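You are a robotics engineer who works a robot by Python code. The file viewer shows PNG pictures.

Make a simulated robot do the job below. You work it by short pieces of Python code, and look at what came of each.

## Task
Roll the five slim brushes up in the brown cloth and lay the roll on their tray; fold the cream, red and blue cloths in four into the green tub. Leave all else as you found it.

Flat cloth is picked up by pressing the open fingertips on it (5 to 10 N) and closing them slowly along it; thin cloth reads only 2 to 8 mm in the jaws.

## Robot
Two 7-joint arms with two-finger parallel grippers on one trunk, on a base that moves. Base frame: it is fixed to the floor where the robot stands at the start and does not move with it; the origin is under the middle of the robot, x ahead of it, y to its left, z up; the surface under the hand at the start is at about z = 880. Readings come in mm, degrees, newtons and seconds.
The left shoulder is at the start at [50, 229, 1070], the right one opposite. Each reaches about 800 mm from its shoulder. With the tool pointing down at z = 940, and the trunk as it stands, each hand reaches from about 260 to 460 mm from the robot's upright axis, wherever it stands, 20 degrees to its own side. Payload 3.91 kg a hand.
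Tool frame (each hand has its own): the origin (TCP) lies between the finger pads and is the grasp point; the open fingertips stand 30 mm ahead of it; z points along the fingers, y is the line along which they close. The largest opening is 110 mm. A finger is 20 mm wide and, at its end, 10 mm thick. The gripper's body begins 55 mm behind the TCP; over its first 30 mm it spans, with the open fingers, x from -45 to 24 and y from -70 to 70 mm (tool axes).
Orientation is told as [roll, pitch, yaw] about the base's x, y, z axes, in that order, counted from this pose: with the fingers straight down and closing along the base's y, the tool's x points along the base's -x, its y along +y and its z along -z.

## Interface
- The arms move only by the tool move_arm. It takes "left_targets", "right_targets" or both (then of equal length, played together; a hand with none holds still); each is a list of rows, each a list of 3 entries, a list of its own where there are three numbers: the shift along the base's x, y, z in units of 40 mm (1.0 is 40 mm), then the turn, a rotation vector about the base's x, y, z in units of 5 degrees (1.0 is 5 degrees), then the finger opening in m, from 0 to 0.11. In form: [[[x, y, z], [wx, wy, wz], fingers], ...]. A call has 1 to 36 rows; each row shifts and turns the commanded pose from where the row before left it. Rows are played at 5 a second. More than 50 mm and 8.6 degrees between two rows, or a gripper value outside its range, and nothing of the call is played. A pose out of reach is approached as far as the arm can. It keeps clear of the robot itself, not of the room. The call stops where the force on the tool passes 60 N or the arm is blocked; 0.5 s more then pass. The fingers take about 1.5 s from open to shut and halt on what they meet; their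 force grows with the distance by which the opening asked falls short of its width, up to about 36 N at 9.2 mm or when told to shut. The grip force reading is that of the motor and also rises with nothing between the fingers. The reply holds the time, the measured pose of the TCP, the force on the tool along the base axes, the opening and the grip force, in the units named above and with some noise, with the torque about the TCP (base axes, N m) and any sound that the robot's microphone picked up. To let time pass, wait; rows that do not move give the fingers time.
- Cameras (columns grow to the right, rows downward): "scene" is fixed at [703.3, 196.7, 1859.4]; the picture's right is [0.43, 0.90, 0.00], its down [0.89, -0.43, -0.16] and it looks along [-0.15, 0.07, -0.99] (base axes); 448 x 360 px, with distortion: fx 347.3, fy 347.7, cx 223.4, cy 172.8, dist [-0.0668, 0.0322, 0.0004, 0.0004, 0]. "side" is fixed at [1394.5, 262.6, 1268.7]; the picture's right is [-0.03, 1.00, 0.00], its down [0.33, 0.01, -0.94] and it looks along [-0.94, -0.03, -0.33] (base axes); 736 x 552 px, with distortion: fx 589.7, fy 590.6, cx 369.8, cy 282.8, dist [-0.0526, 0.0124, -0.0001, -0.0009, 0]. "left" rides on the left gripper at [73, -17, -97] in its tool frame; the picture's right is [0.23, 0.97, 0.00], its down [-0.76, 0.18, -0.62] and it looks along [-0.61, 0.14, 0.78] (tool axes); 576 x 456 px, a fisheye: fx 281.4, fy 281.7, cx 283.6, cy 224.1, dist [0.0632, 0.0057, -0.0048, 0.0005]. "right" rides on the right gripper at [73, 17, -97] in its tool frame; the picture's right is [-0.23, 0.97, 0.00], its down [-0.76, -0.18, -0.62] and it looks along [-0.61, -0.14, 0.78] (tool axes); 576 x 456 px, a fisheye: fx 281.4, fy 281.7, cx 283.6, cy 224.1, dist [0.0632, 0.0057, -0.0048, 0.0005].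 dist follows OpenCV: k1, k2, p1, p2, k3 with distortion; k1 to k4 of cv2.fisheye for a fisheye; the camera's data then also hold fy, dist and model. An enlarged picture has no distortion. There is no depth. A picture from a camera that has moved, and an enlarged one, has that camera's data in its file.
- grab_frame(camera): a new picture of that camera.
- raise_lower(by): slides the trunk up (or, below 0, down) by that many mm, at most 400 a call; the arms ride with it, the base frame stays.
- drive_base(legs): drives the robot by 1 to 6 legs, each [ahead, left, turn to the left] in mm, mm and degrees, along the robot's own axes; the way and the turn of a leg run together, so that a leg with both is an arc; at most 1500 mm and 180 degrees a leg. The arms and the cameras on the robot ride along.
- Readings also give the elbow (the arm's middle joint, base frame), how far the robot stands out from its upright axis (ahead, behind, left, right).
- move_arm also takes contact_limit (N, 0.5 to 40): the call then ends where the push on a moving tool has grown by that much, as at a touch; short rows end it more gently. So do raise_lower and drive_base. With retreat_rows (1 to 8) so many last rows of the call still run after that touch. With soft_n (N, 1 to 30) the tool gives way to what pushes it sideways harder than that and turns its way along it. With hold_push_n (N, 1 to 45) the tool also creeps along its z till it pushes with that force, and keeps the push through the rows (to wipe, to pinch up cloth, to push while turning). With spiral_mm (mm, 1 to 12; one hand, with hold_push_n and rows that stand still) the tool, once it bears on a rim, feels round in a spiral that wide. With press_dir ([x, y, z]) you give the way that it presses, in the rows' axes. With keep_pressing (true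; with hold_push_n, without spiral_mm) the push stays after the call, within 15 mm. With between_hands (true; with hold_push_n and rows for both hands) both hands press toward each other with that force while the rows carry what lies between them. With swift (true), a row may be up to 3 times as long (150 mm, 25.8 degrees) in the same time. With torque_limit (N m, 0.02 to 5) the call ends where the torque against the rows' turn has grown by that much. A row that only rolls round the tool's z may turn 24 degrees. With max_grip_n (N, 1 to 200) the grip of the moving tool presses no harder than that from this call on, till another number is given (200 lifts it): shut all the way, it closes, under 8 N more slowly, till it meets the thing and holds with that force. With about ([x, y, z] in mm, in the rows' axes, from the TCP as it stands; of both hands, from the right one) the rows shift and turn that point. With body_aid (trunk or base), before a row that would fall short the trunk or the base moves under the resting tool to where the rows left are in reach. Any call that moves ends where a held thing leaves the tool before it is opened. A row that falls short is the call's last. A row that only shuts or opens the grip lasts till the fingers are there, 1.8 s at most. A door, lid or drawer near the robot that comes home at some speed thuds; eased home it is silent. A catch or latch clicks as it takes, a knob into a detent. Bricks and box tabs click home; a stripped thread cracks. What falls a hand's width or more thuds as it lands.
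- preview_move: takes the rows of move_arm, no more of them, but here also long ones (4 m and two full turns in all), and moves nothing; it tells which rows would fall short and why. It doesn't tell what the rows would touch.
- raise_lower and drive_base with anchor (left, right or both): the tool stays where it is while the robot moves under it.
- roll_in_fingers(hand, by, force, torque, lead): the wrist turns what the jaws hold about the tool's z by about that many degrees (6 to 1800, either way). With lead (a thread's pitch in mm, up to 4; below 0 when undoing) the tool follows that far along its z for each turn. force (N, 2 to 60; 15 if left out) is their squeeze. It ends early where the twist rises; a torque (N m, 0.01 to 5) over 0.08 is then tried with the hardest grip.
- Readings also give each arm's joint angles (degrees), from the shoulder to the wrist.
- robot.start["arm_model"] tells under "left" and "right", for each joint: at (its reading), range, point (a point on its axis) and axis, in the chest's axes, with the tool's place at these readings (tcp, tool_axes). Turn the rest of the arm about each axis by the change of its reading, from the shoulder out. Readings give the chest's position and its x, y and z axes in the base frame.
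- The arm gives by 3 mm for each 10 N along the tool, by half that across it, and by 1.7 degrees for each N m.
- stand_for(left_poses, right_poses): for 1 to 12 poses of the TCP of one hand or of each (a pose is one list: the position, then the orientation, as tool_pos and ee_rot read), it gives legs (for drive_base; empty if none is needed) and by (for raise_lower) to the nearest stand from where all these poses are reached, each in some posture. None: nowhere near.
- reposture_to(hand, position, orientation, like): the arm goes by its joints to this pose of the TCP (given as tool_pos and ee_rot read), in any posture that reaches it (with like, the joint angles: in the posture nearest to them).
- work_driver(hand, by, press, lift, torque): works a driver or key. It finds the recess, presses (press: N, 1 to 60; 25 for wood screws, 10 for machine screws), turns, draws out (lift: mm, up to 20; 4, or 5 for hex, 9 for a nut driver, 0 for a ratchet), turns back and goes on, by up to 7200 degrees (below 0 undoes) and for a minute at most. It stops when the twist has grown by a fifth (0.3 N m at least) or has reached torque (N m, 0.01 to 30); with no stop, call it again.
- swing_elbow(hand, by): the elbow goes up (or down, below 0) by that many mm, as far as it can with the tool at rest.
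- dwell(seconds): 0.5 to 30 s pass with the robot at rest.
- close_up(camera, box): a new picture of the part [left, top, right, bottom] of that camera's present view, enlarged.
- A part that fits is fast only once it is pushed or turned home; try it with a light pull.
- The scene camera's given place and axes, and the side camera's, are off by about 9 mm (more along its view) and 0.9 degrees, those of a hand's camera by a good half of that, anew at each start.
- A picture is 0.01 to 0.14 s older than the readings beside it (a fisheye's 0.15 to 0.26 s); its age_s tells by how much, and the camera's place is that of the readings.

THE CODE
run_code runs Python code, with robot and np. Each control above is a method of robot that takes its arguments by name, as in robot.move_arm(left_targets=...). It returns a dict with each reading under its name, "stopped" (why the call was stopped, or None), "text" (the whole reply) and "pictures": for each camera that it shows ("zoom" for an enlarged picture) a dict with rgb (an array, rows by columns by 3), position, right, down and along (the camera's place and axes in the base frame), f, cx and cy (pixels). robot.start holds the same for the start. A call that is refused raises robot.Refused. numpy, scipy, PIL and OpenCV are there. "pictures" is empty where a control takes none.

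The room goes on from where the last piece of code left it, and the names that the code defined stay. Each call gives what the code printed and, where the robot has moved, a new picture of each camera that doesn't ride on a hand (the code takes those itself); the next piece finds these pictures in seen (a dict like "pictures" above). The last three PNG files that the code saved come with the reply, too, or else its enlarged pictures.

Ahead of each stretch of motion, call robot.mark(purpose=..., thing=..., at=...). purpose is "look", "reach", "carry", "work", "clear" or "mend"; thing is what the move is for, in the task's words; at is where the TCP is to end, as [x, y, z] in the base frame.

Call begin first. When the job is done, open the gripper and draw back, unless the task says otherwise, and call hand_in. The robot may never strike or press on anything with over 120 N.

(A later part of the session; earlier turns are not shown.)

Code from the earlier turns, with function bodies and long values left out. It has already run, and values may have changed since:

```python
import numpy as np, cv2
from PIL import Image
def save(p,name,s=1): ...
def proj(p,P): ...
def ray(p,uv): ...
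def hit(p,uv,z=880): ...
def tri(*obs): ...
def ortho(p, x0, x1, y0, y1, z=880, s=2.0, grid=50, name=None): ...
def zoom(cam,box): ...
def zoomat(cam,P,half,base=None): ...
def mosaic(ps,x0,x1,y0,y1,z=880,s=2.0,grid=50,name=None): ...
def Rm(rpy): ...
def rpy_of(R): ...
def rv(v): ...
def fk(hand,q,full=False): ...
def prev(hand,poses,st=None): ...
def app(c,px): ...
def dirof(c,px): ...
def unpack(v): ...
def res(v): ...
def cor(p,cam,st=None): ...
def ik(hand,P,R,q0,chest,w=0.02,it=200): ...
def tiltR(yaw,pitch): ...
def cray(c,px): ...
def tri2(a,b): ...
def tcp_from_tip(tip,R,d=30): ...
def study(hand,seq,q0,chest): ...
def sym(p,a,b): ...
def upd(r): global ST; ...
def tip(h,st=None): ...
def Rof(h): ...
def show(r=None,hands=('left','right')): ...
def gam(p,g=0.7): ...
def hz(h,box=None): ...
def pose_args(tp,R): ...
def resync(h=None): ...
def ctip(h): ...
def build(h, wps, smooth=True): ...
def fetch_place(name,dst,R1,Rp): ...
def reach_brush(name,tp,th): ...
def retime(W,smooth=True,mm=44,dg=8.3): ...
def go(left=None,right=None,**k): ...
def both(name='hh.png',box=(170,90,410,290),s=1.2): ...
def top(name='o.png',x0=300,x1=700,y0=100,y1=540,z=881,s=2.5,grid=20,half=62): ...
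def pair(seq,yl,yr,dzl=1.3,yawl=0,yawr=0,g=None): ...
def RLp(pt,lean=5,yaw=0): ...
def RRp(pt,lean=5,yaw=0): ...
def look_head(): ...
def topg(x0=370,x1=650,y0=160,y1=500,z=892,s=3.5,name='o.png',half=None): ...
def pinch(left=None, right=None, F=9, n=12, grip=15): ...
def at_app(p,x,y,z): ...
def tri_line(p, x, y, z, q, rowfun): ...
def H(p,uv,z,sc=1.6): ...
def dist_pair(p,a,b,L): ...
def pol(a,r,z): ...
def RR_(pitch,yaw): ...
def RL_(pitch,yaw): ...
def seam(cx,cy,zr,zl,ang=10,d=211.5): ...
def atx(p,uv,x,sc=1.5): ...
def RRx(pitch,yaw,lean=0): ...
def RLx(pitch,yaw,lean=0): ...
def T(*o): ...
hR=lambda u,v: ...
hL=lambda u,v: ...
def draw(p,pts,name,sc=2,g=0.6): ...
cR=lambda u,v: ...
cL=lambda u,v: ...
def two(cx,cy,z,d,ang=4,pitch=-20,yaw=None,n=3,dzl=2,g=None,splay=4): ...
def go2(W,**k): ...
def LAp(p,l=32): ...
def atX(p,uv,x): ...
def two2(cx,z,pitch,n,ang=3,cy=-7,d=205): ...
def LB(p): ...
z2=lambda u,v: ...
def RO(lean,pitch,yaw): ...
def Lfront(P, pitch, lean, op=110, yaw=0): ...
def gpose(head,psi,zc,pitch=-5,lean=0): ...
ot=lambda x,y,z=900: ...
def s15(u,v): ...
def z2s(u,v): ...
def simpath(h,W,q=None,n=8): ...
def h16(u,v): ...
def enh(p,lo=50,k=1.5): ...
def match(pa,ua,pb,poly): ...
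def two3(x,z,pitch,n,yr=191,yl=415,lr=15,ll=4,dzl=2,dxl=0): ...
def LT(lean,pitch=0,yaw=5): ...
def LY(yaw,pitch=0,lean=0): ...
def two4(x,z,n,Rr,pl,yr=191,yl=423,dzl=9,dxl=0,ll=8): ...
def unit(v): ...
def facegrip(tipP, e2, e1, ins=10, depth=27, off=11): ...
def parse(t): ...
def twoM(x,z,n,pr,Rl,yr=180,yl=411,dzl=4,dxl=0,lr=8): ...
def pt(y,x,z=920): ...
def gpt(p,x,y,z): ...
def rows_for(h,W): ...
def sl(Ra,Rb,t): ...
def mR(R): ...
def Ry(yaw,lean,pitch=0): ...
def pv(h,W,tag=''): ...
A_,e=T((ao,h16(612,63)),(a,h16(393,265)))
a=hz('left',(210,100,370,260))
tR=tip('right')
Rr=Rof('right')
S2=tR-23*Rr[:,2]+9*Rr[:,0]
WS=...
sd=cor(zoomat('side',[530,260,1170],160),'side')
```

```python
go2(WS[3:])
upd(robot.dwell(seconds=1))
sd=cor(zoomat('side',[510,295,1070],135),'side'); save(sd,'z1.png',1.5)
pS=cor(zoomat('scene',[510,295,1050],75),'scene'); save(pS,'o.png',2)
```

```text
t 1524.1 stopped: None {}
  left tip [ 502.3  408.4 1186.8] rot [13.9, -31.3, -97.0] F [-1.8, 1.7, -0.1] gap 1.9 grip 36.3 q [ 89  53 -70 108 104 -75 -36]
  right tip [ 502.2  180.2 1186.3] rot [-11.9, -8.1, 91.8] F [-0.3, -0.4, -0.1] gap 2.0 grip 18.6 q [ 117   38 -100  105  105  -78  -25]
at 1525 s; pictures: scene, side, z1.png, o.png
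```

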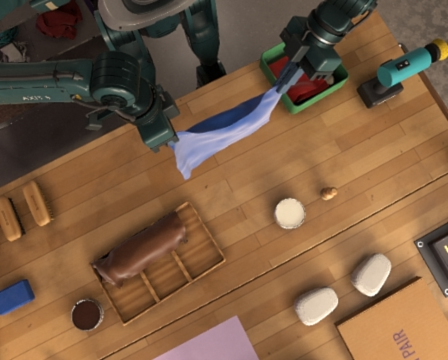

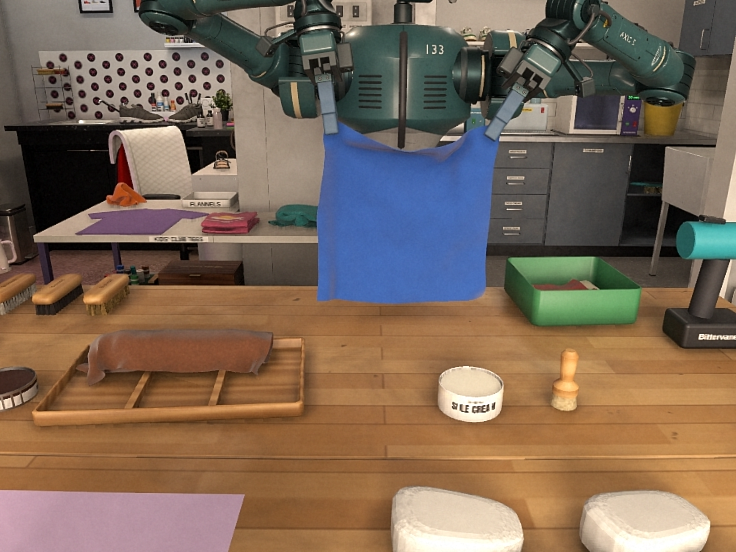

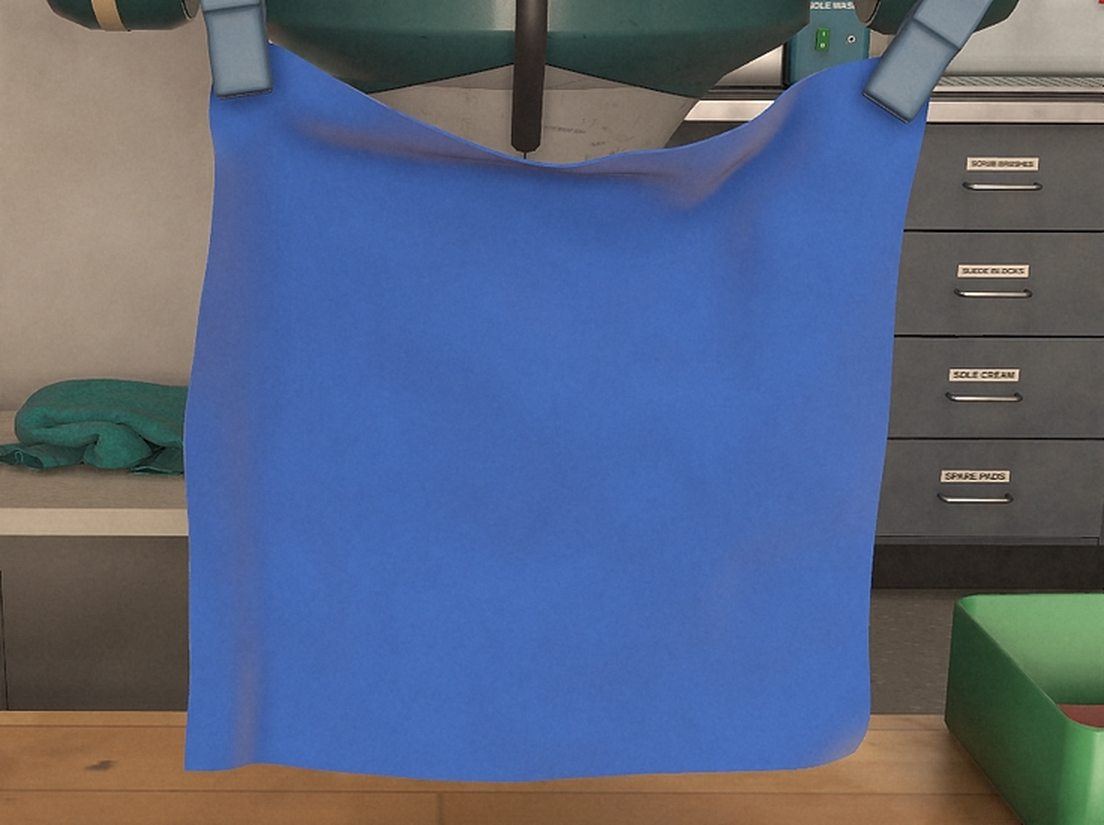

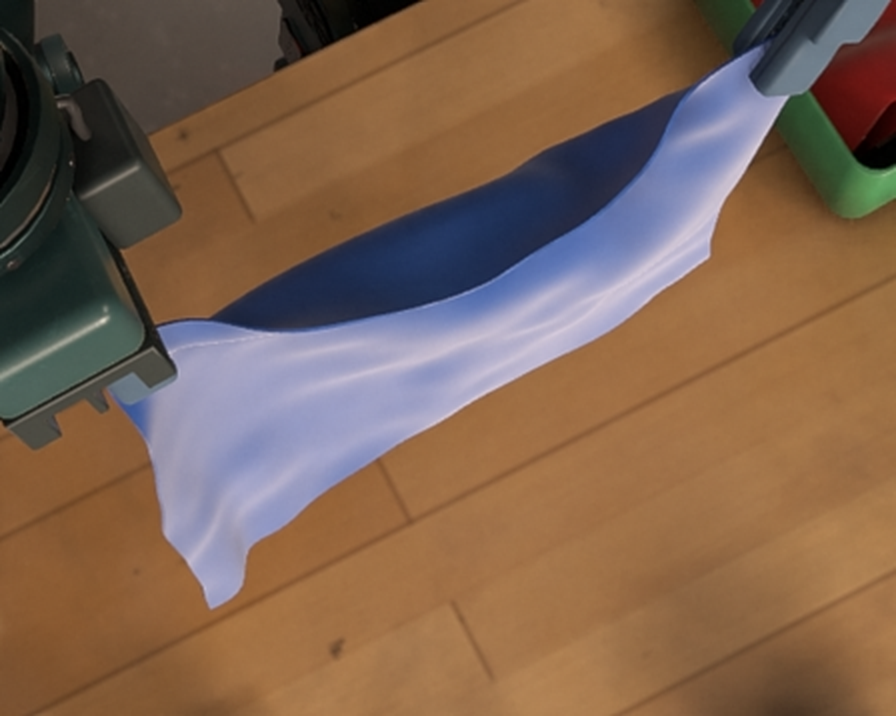

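```python
print('R bottom',T((sd,s15(186,769)),(pS,z2s(212,608))))
pl=[z2s(*p) for p in [(212,608),(240,590),(250,548),(300,515),(400,445),(500,385),(600,335),(660,295),(710,258),(712,240)]]
for u in [(250,764),(400,777),(520,781),(700,771),(800,767),(855,752),(870,720)]: print(u,match(sd,s15(*u),pS,pl))
pl=[z2s(*p) for p in [(160,328),(205,320),(260,330),(320,327),(400,312),(490,280),(560,235),(620,195),(660,140),(690,90),(765,42)]]
E=[]
for u in [(272,44),(330,72),(400,116),(480,150),(560,165),(640,154),(700,142),(750,120),(800,80),(840,64),(880,57)]:
    m=match(sd,s15(*u),pS,pl); E.append(m[0]); print(u,m)
E=np.array(E); print('arc',np.linalg.norm(np.diff(E,axis=0),axis=1).sum(),'chord',np.linalg.norm(E[0]-E[-1]))
a=hz('left'); save(a,'l0.png',1.6)
```

```text
R bottom (array([543.2, 155.1, 940.7]), [0.1, 0.1])
(250, 764) (array([529.9, 178.1, 938. ]), 0.1, array([198., 448.]))
(400, 777) (array([514.6, 235.6, 927.6]), 0.4, array([280., 384.]))
(520, 781) (array([506.9, 282.7, 923.6]), 0.8, array([349., 339.]))
(700, 771) (array([503. , 355.5, 927.8]), 0.5, array([463., 277.]))
(800, 767) (array([498.4, 395.2, 928.4]), 0.1, array([521., 241.]))
(855, 752) (array([495.1, 417.1, 933.9]), 0.0, array([554., 217.]))
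(870, 720) (array([496.7, 421.7, 948.1]), 0.1, array([565., 209.]))
(272, 44) (array([ 499.8,  188.7, 1206.2]), 0.8, array([128., 262.]))
(330, 72) (array([ 504.4,  209. , 1196.8]), 0.2, array([180., 259.]))
(400, 116) (array([ 513.7,  234.7, 1182.4]), 0.2, array([249., 262.]))
(480, 150) (array([ 518.5,  264. , 1171.3]), 0.2, array([320., 250.]))
(560, 165) (array([ 519.8,  292.5, 1166.4]), 0.1, array([382., 228.]))
(640, 154) (array([ 517.8,  321. , 1170.2]), 0.2, array([440., 193.]))
(700, 142) (array([ 515.3,  342.9, 1174.4]), 0.3, array([486., 163.]))
(750, 120) (array([ 508.2,  361.1, 1181.5]), 0.3, array([519., 125.]))
(800, 80) (array([ 498.4,  379.3, 1194.7]), 0.1, array([550.,  75.]))
(840, 64) (array([ 497.2,  393.5, 1200.3]), 0.2, array([582.,  53.]))
(880, 57) (array([ 495.9,  407.7, 1202.7]), 0.0, array([612.,  34.]))
arc 240.72001159151174 chord 219.0626850926465
at 1525 s; pictures: l0.png
```

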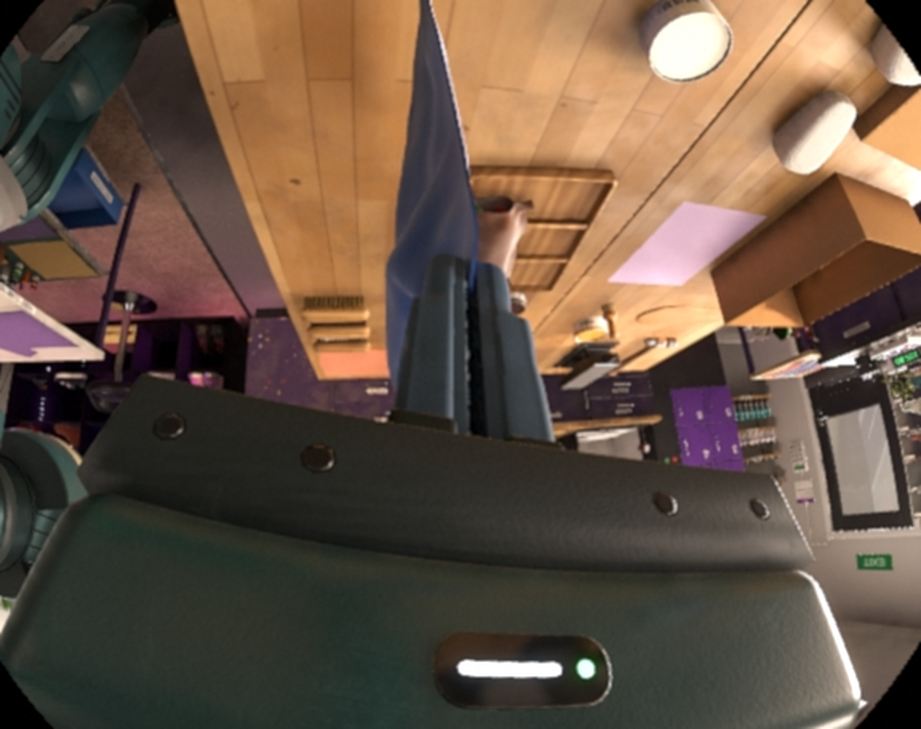

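```python
def body_pts(P,R,h='left'):
    s=-17 if h=='left' else 17
    pts=[[x_,y_,z_] for x_ in (-26,0,26) for y_ in np.linspace(-72,72,13) for z_ in (-85,-100,-125)]
    pts+=[[73+x_,s+y_,-127+z_] for x_ in (-22,22) for y_ in (-20,20) for z_ in (-22,22)]
    pts+=[[45,s,-160],[60,s,-170]]
    return np.array(P)+np.array(pts,float)@R.T
def tub_clear(P,R,h='left'):
    Q=(body_pts(P,R,h)-[398,588,0])@rv([0,0,5])
    dx=np.maximum(np.abs(Q[:,0])-96,0); dy=np.maximum(np.abs(Q[:,1])-96,0); dz=np.maximum(Q[:,2]-946,0)
    D=np.sqrt(dx**2+dy**2+dz**2); return round(D.min(),1), round(Q[:,2].min(),1)
for P in ([565,420,913],[538,420,901],[504,420,908]):
    for R_,nm in ((RLx(-36,0,8),'36/8'),(RLx(-30,0,12),'30/12'),(RLx(-36,8,15),'36/15/y8'),(RLx(-25,0,20),'25/20')):
        print(P,nm,tub_clear(P,R_))
```

```text
[565, 420, 913] 36/8 (np.float64(18.7), np.float64(935.8))
[565, 420, 913] 30/12 (np.float64(20.3), np.float64(944.3))
[565, 420, 913] 36/15/y8 (np.float64(7.4), np.float64(931.7))
[565, 420, 913] 25/20 (np.float64(12.5), np.float64(946.9))
[538, 420, 901] 36/8 (np.float64(6.7), np.float64(923.8))
[538, 420, 901] 30/12 (np.float64(8.3), np.float64(932.3))
[538, 420, 901] 36/15/y8 (np.float64(0.0), np.float64(919.7))
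[538, 420, 901] 25/20 (np.float64(0.0), np.float64(934.9))
[504, 420, 908] 36/8 (np.float64(13.7), np.float64(930.8))
[504, 420, 908] 30/12 (np.float64(15.3), np.float64(939.3))
[504, 420, 908] 36/15/y8 (np.float64(2.4), np.float64(926.7))
[504, 420, 908] 25/20 (np.float64(6.3), np.float64(941.9))
at 1525 s; pictures: none, as the robot has not moved
```

```python
def two(x,z,n,pr,ll=30,lr=8,yr=128,yl=372,dzl=0,dxl=0,g=0):
    return ([x,yr,z],RRx(pr,0,lr),g,n),([x+dxl,yl,z+dzl],RLx(pr,0,ll),g,n)
WA=[two(402,1172,9,-6,32,6)]
WB=[two(435,1122,3,-10),two(496,1066,4,-10),two(544,1021,3,-8),two(564,999,2,-6)]
WC=[two(572,981,2,-4,28),two(535,972,3,-14,26),two(495,947,3,-24,24),two(463,915,3,-32,22),two(440,901,2,-36,20)]
WW=WA+WB+WC
simpath('right',[(w[0][0],w[0][1]) for w in WW]); simpath('left',[(w[1][0],w[1][1]) for w in WW])
go2(WW,dry=True)
print([tub_clear(w[1][0],w[1][1]) for w in WC], tub_clear([406,372,908],RLx(-36,0,20)))
```

```text
[ 402  128 1172] [112.  53. -90. 125. 107. -89. -17.] 0.0 0.0 elbow [ 276. -174. 1348.]
[ 435  128 1122] [101.  54. -90. 124.  94. -83. -19.] 0.0 0.0 elbow [ 281. -179. 1312.]
[ 496  128 1066] [ 90.  49. -88. 112.  85. -80. -27.] 0.0 0.0 elbow [ 305. -161. 1273.]
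[ 544  128 1021] [ 82.  43. -86.  98.  82. -78. -35.] 0.0 0.0 elbow [ 325. -137. 1242.]
[564 128 999] [ 79.  39. -85.  90.  82. -78. -40.] 0.0 0.0 elbow [ 335. -121. 1228.]
[572 128 981] [ 77.  37. -84.  85.  83. -78. -43.] 0.0 0.0 elbow [ 340. -110. 1218.]
[535 128 972] [ 72.  45. -83. 104.  68. -73. -32.] 0.0 0.0 elbow [ 308. -147. 1202.]
[495 128 947] [ 59.  51. -79. 119.  48. -71. -22.] 0.0 0.0 elbow [ 269. -169. 1169.]
[463 128 915] [ 43.  53. -74. 125.  26. -69. -17.] 0.0 0.0 elbow [ 227. -177. 1128.]
[440 128 901] [ 30.  53. -68. 129.  14. -69. -16.] 0.0 0.0 elbow [ 193. -177. 1103.]
[ 402  372 1172] [ 88.  54. -69. 127. 104. -73. -18.] 0.0 0.0 elbow [ 282.  759. 1273.]
[ 435  372 1122] [ 82.  53. -73. 124.  93. -70. -22.] 0.0 0.0 elbow [ 287.  753. 1251.]
[ 496  372 1066] [ 73.  47. -73. 111.  88. -67. -32.] 0.0 0.0 elbow [ 302.  733. 1214.]
[ 544  372 1021] [ 68.  41. -71.  96.  87. -68. -42.] 0.0 0.0 elbow [ 318.  705. 1185.]
[564 372 999] [ 65.  37. -69.  88.  88. -69. -47.] 0.0 0.0 elbow [ 325.  688. 1171.]
[572 372 981] [ 65.  34. -70.  83.  87. -71. -49.] 0.0 0.0 elbow [ 333.  674. 1167.]
[535 372 972] [ 61.  41. -71. 101.  73. -64. -38.] 0.0 0.0 elbow [ 304.  707. 1157.]
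[495 372 947] [ 50.  45. -71. 115.  51. -60. -28.] 0.0 0.0 elbow [ 268.  725. 1130.]
[463 372 915] [ 36.  46. -68. 122.  29. -59. -23.] 0.0 0.0 elbow [ 228.  727. 1093.]
[440 372 901] [ 26.  45. -65. 125.  16. -61. -22.] 0.0 0.0 elbow [ 197.  722. 1067.]
PREVIEW rows 34 max step 24 mm 4.1 deg: every row is in reach
[(np.float64(85.8), np.float64(1026.4)), (np.float64(68.2), np.float64(1014.2)), (np.float64(38.3), np.float64(979.0)), (np.float64(1.8), np.float64(935.4)), (np.float64(0.0), np.float64(916.1))] (np.float64(0.0), np.float64(923.1))
at 1525 s; pictures: scene, side
```

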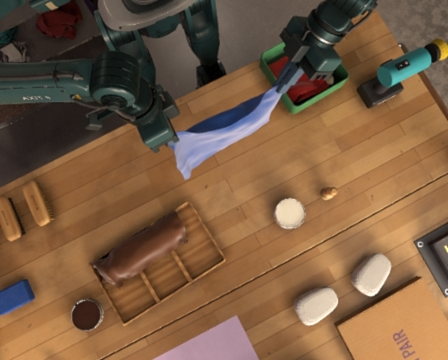

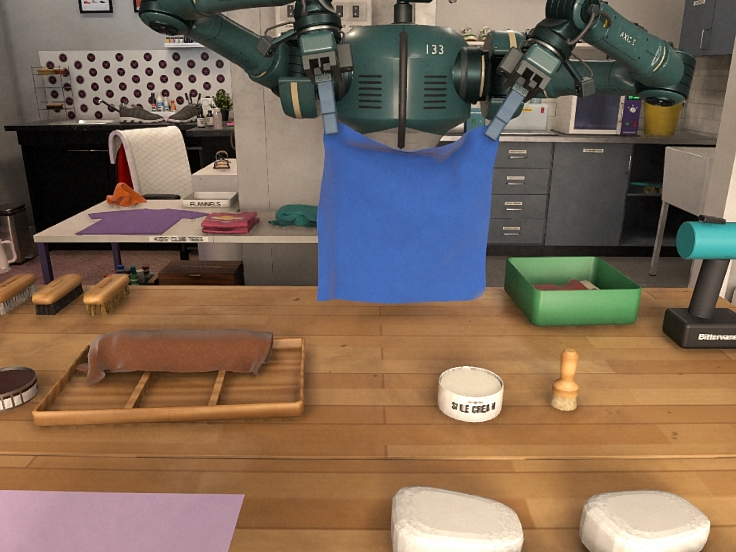

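```python
def two(x,z,n,pr,ll=30,lr=8,yr=92,yl=336,dzl=0,dxl=0,g=0):
    return ([x,yr,z],RRx(pr,0,lr),g,n),([x+dxl,yl,z+dzl],RLx(pr,0,ll),g,n)
WA=[two(402,1174,10,-6,32,6)]
WB=[two(435,1122,3,-10),two(496,1066,4,-10),two(544,1021,3,-8),two(564,999,2,-6)]
WC=[two(570,981,2,-4,28),two(535,972,3,-14,26),two(495,947,3,-24,24),two(463,915,3,-32,22),two(440,901,2,-36,20)]
WW=WA+WB+WC
go2(WW+[two(408,908,1,-36,20)],dry=True)
print([tub_clear(w[1][0],w[1][1]) for w in WC], tub_clear([406,336,908],RLx(-36,0,20)))
p=topg(520,760,-40,300,895,3)
robot.mark(purpose='carry',thing='blue cloth',at=[402,340,1200])
go2(WA)
upd(robot.dwell(seconds=1))
sd=cor(zoomat('side',[402,215,1060],130),'side'); save(sd,'z1.png',1.5)
pS=cor(zoomat('scene',[402,215,1000],70),'scene'); save(pS,'l0.png',2)
```

```text
PREVIEW rows 36 max step 33 mm 4.1 deg: every row is in reach
[(np.float64(90.7), np.float64(1026.4)), (np.float64(75.3), np.float64(1014.2)), (np.float64(48.3), np.float64(979.0)), (np.float64(28.2), np.float64(935.4)), (np.float64(23.0), np.float64(916.1))] (np.float64(25.0), np.float64(923.1))
t 1527.6 stopped: None {}
  left tip [ 401.2  335.8 1174.1] rot [6.9, -32.0, -93.3] F [-1.8, 1.8, 0.1] gap 1.9 grip 36.1 q [ 90  48 -72 126 102 -72 -12]
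  right tip [ 400.7   92.4 1173.4] rot [-5.9, -6.1, 90.7] F [0.0, -0.1, 0.0] gap 2.0 grip 19.2 q [ 122   59 -101  125  110  -86  -25]
at 1529 s; pictures: scene, side, o.png, z1.png, l0.png
```

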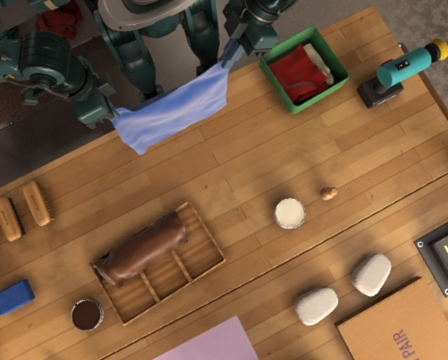

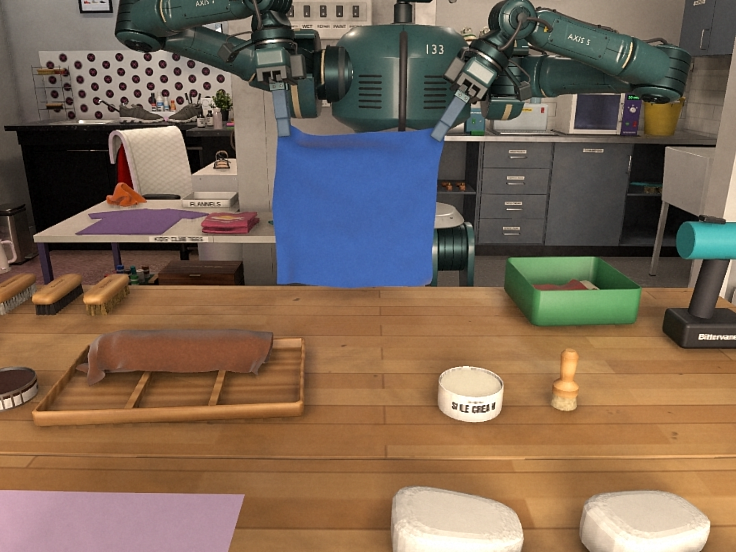

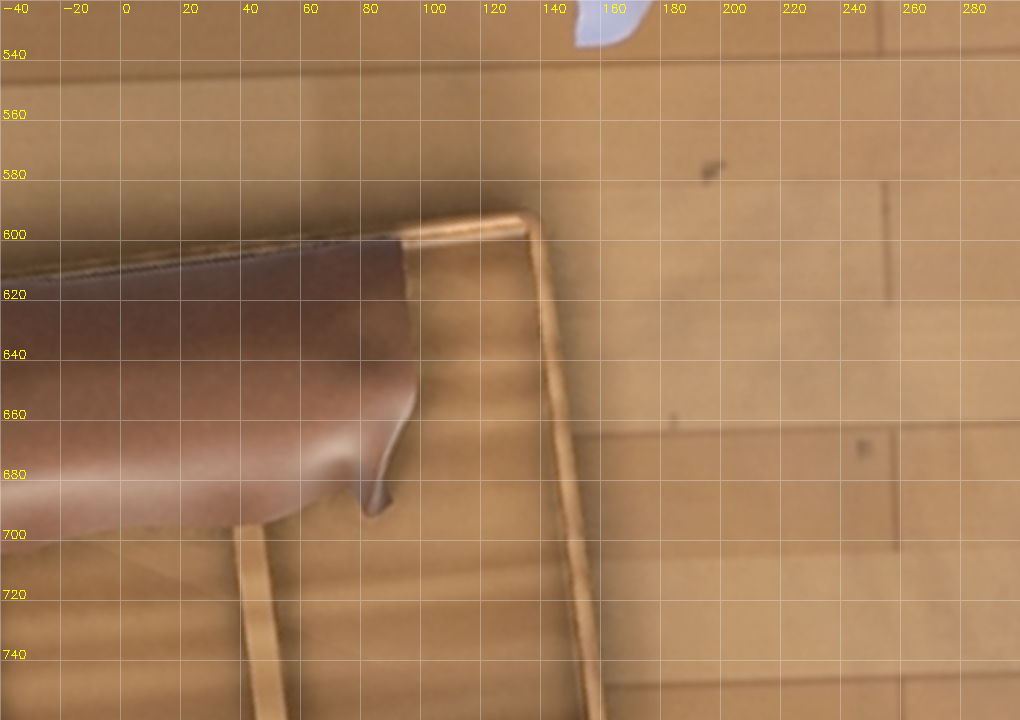

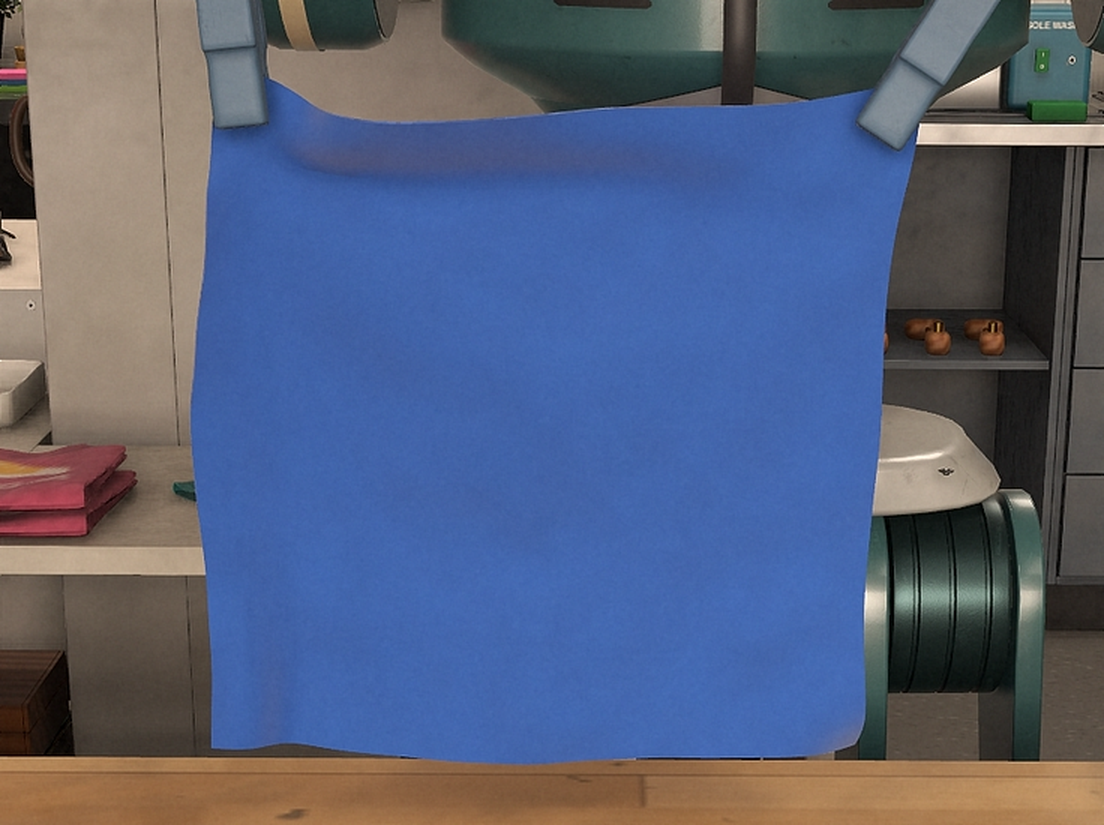

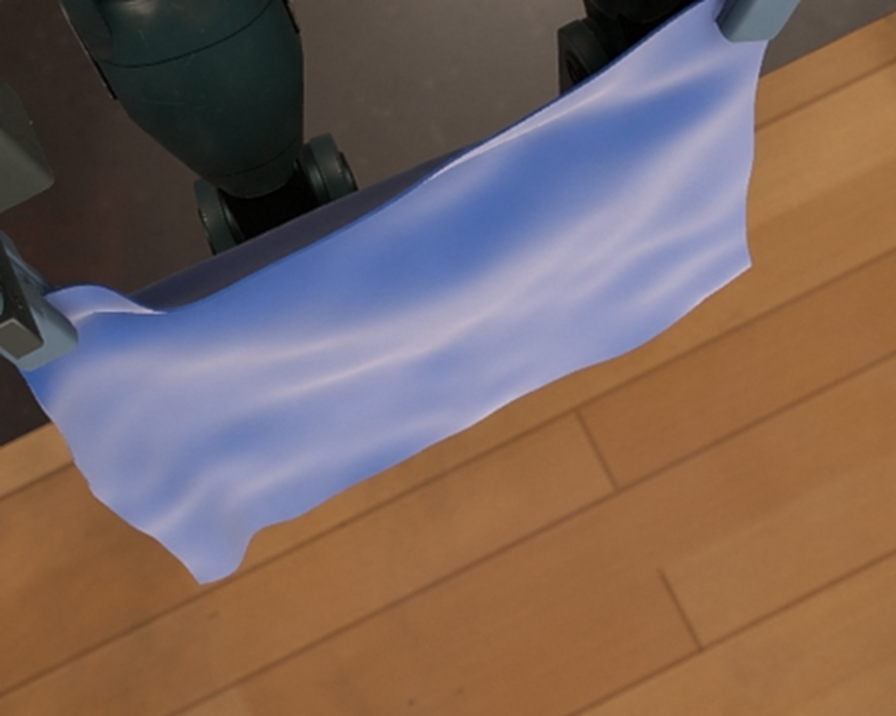

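```python
robot.mark(purpose='work',thing='blue cloth',at=[560,350,1025])
WB=[two(436,1128,3,-10,31,7),two(498,1068,4,-10,30,8),two(545,1022,3,-8,30,9),two(563,1000,2,-6,30,10)]
go2(WB)
p=topg(340,620,30,400,881,2.6)
sd=cor(zoomat('side',[500,215,930],120),'side'); save(sd,'z1.png',1.5)
```

```text
t 1531.8 stopped: None {}
  left tip [562.3 336.7 999.8] rot [7.0, -30.1, -93.3] F [-1.6, 1.2, 0.0] gap 1.9 grip 36.0 q [ 74  34 -82  88  92 -61 -43]
  right tip [561.8  92.  999.4] rot [-6.2, -9.8, 91.1] F [-0.3, 0.0, -0.2] gap 2.0 grip 19.4 q [  97   43 -110   91   98  -63  -46]
at 1532 s; pictures: scene, side, o.png, z1.png
```

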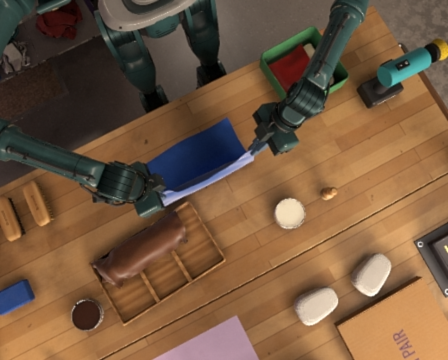

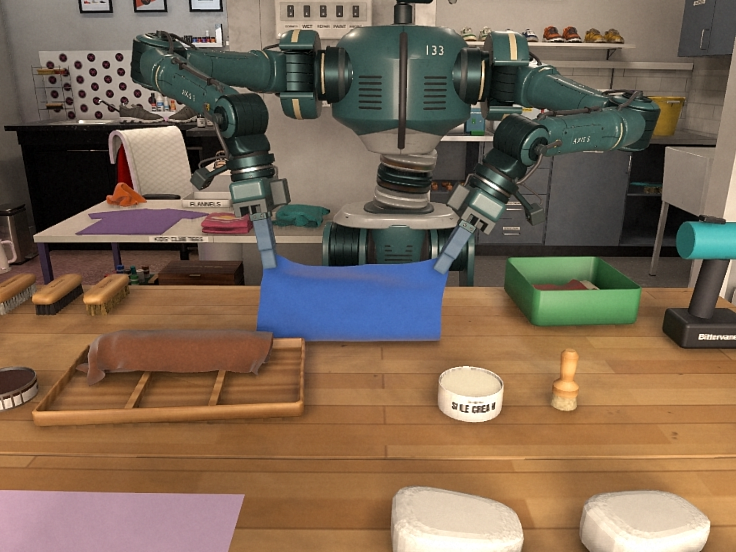

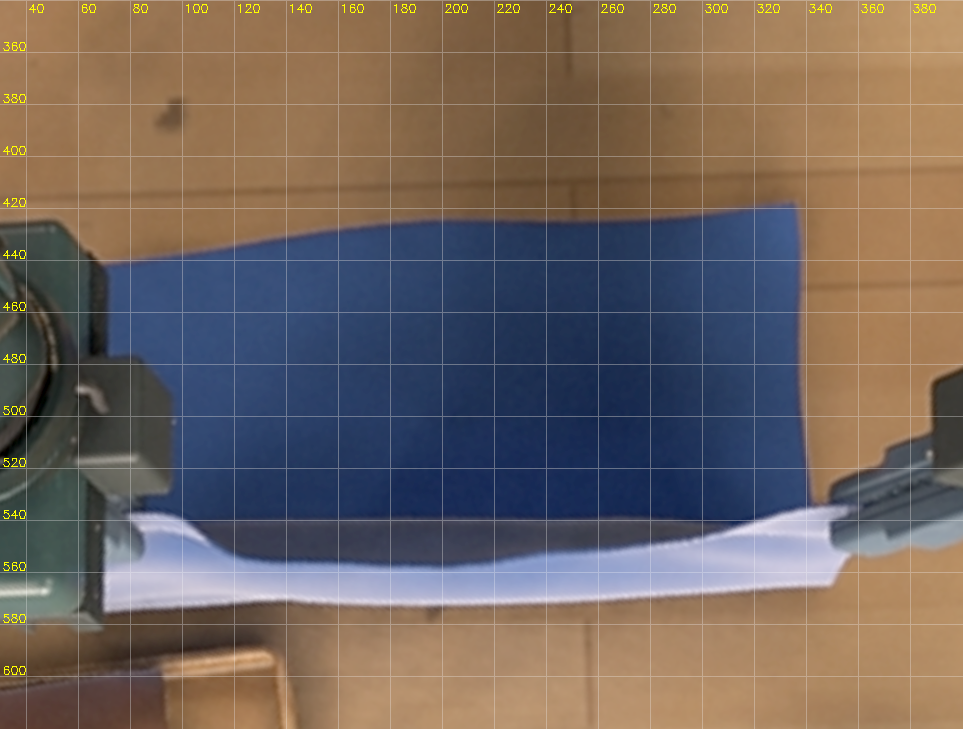

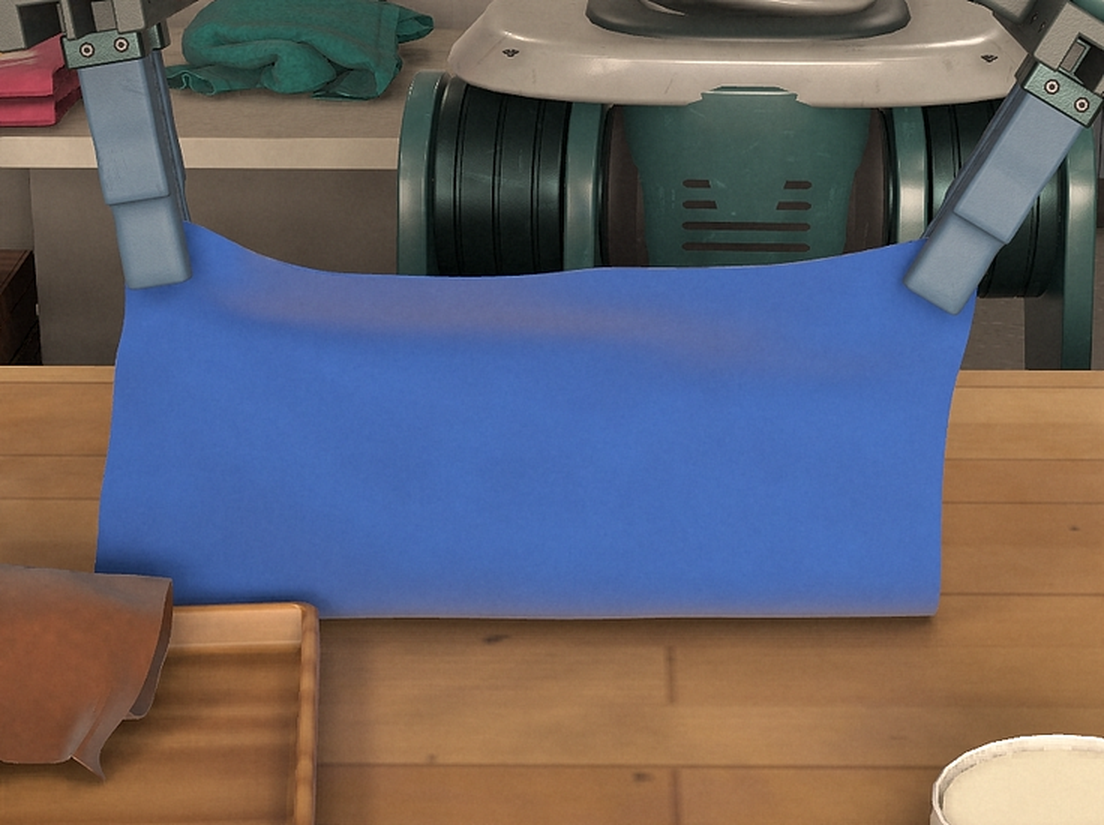

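```python
a=hz('right'); b=hz('left')
Image.fromarray(gam(a,0.8)).resize((921,729),Image.LANCZOS).save('l0.png'); Image.fromarray(gam(b,0.8)).resize((921,729),Image.LANCZOS).save('z1.png')
print(np.array(gpt(a,443,60,881))*1.6, np.array(gpt(b,418,336,881))*1.6,np.array(gpt(b,443,60,881))*1.6)
```

```text
[693.3  57.5] [164.1  49. ] [282.8 307.6]
at 1532 s; pictures: l0.png, z1.png
```

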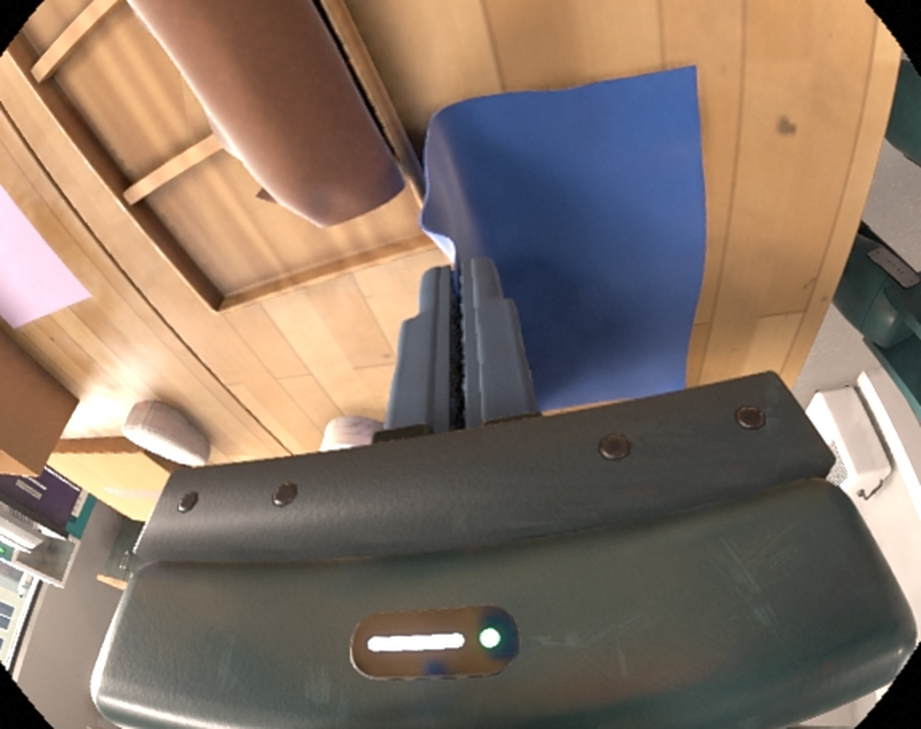

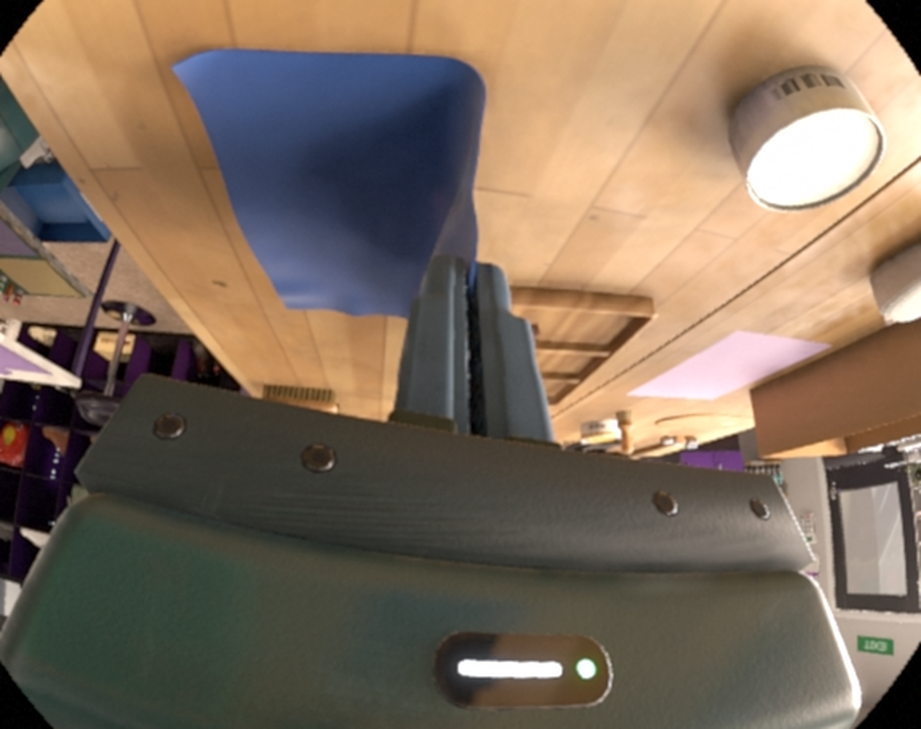

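```python
print('R corner',T((a,h16(695,66)),(b,h16(287,308))), np.round(hit(a,h16(695,66),881),1))
uv=gpt(p,418,336,881)
print('L corner',T((p,uv),(b,h16(172,68))), np.round(hit(b,h16(172,68),881),1))
for u in [(205,52),(300,52),(440,57)]: print(np.round(hit(b,h16(*u),881),1))
for u in [(600,80),(540,91),(470,100),(706,200),(692,320)]: print('r',np.round(hit(a,h16(*u),881),1))
```

```text
R corner (array([445.7,  63.4, 883.6]), [2.5, 2.5]) [442.   64.4 881. ]
L corner (array([423.9, 333.3, 893.1]), [2.4, 2.4]) [419.2 324.5 881. ]
[439.1 333.6 881. ]
[486.2 334.9 881. ]
[550.8 340.5 881. ]
r [491.6  67.9 881. ]
r [522.2  69.6 881. ]
r [557.5  68.1 881. ]
r [429.3 145.2 881. ]
r [424.6 248.1 881. ]
at 1532 s; pictures: none, as the robot has not moved
```

```python
def tw(xr,yr,xl,yl,z,n,pr,ll,lr,yaw,g=0): return ([xr,yr,z],RRx(pr,yaw,lr),g,n),([xl,yl,z],RLx(pr,yaw,ll),g,n)
WC=[tw(570,88,558,332,985,2,-7,29,10,1),tw(548,84,526,327,972,3,-15,28,10,3),tw(515,81,490,324,946,3,-25,26,10,4),tw(487,79,460,321,916,3,-33,24,10,4)]
print([tub_clear(w[1][0],w[1][1]) for w in WC], tub_clear([438,319,901],RLx(-36,4,23)))
robot.mark(purpose='work',thing='blue cloth',at=[422,330,923])
go2(WC)
p=topg(340,620,30,400,885,2.6)
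a,b=both('l0.png',box=(130,60,450,330),s=1.1)
sd=cor(zoomat('side',[490,200,900],110),'side'); save(sd,'z1.png',1.5)
```

```text
[(np.float64(88.2), np.float64(1025.9)), (np.float64(74.7), np.float64(1008.9)), (np.float64(53.4), np.float64(974.5)), (np.float64(41.3), np.float64(933.0))] (np.float64(31.6), np.float64(913.8))
t 1534.8 stopped: None {}
  left tip [459.1 321.5 915.1] rot [35.4, -20.2, -99.6] F [-1.3, 0.9, 0.1] gap 1.9 grip 35.9 q [ 57  39 -94 120  21 -59   4]
  right tip [486.2  79.4 915.7] rot [-33.5, -8.4, 99.4] F [0.1, -0.1, 0.0] gap 2.0 grip 19.1 q [  80   61 -115  121   32  -44   -9]
at 1535 s; pictures: scene, side, o.png, l0.png, z1.png
```

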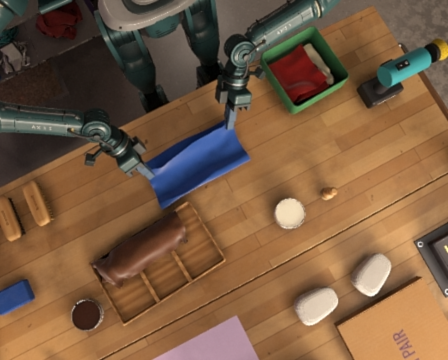

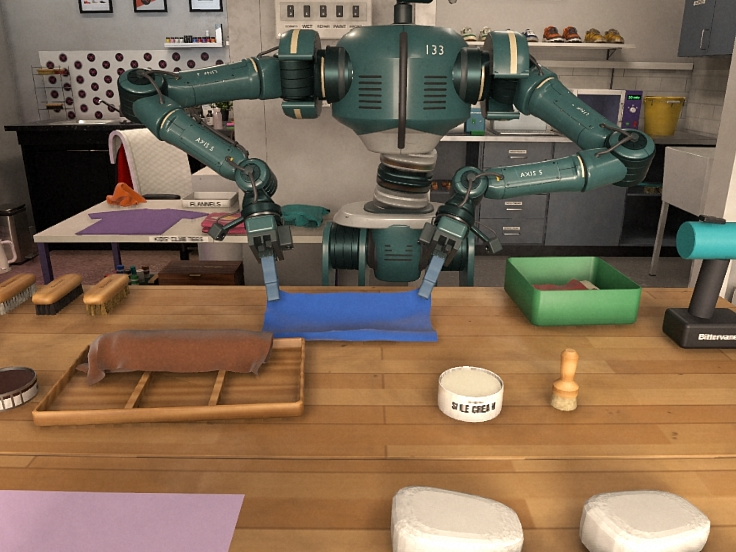

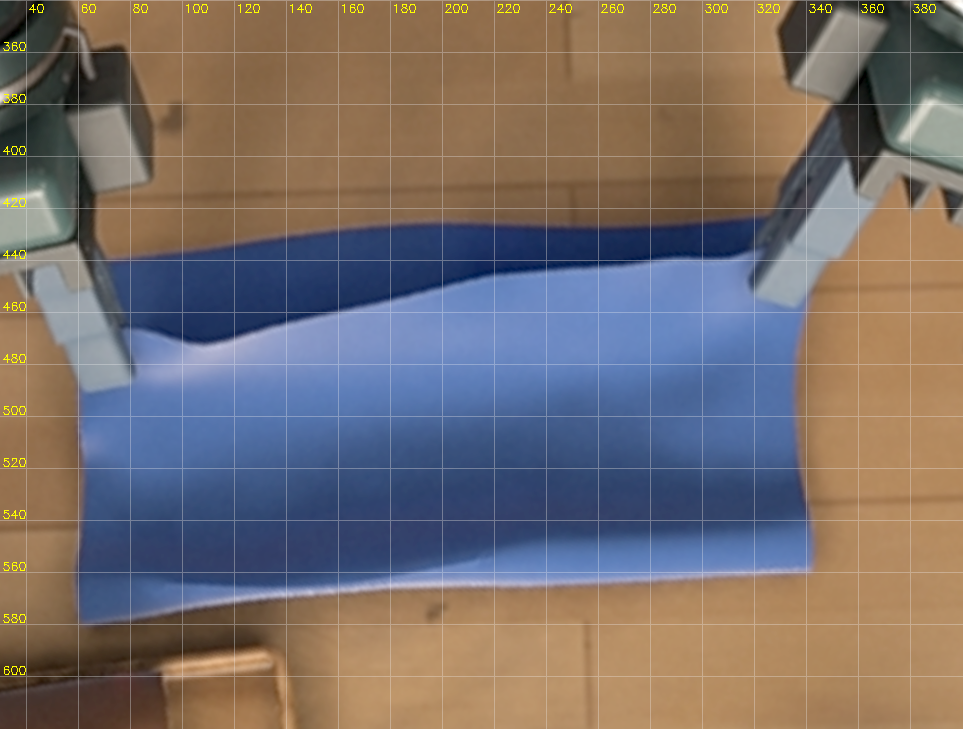

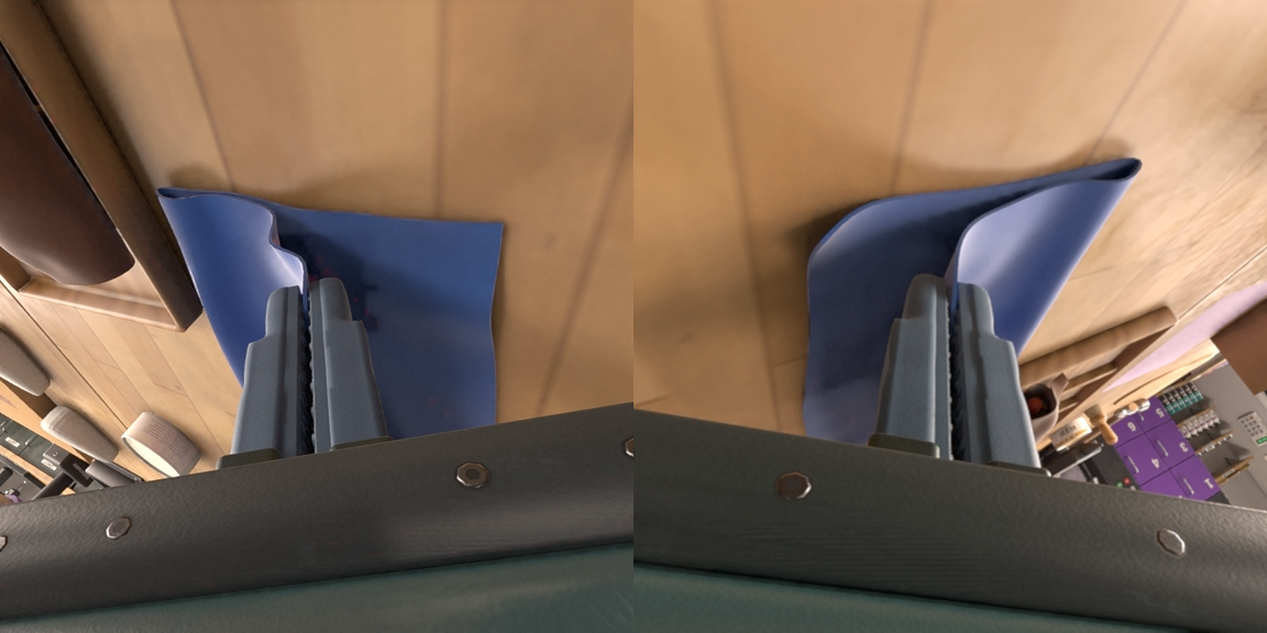

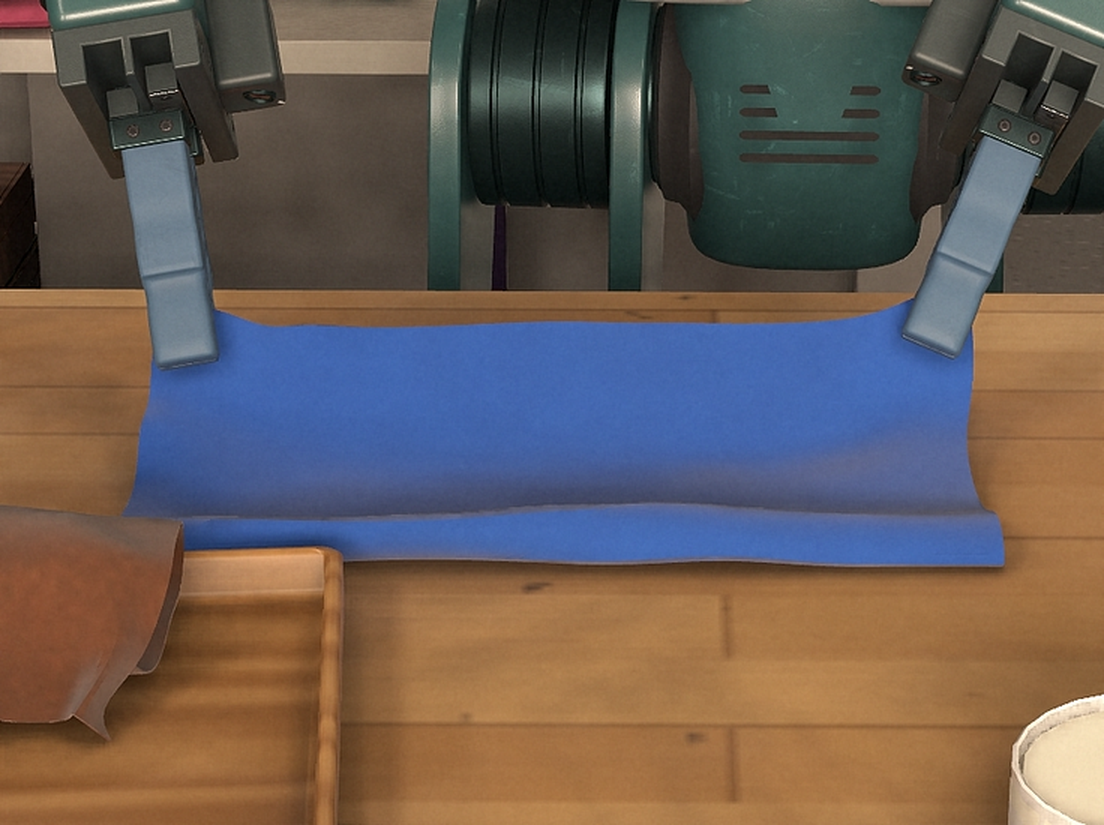

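```python
go2([tw(466,78,439,320,901,3,-37,23,10,4)])
p=topg(340,620,30,400,885,2.6)
a,b=both('l0.png',box=(150,70,430,310),s=1.1)
```

```text
t 1536.1 stopped: None {}
  left tip [438.7 320.3 900.8] rot [39.2, -18.5, -100.4] F [-1.0, 1.1, 0.0] gap 1.9 grip 36.4 q [ 52  38 -96 122   9 -62   7]
  right tip [464.8  78.6 901.2] rot [-37.3, -8.3, 100.0] F [0.2, -0.2, 0.0] gap 2.0 grip 18.8 q [  72   64 -114  124   17  -44   -2]
at 1536 s; pictures: scene, side, o.png, l0.png
```

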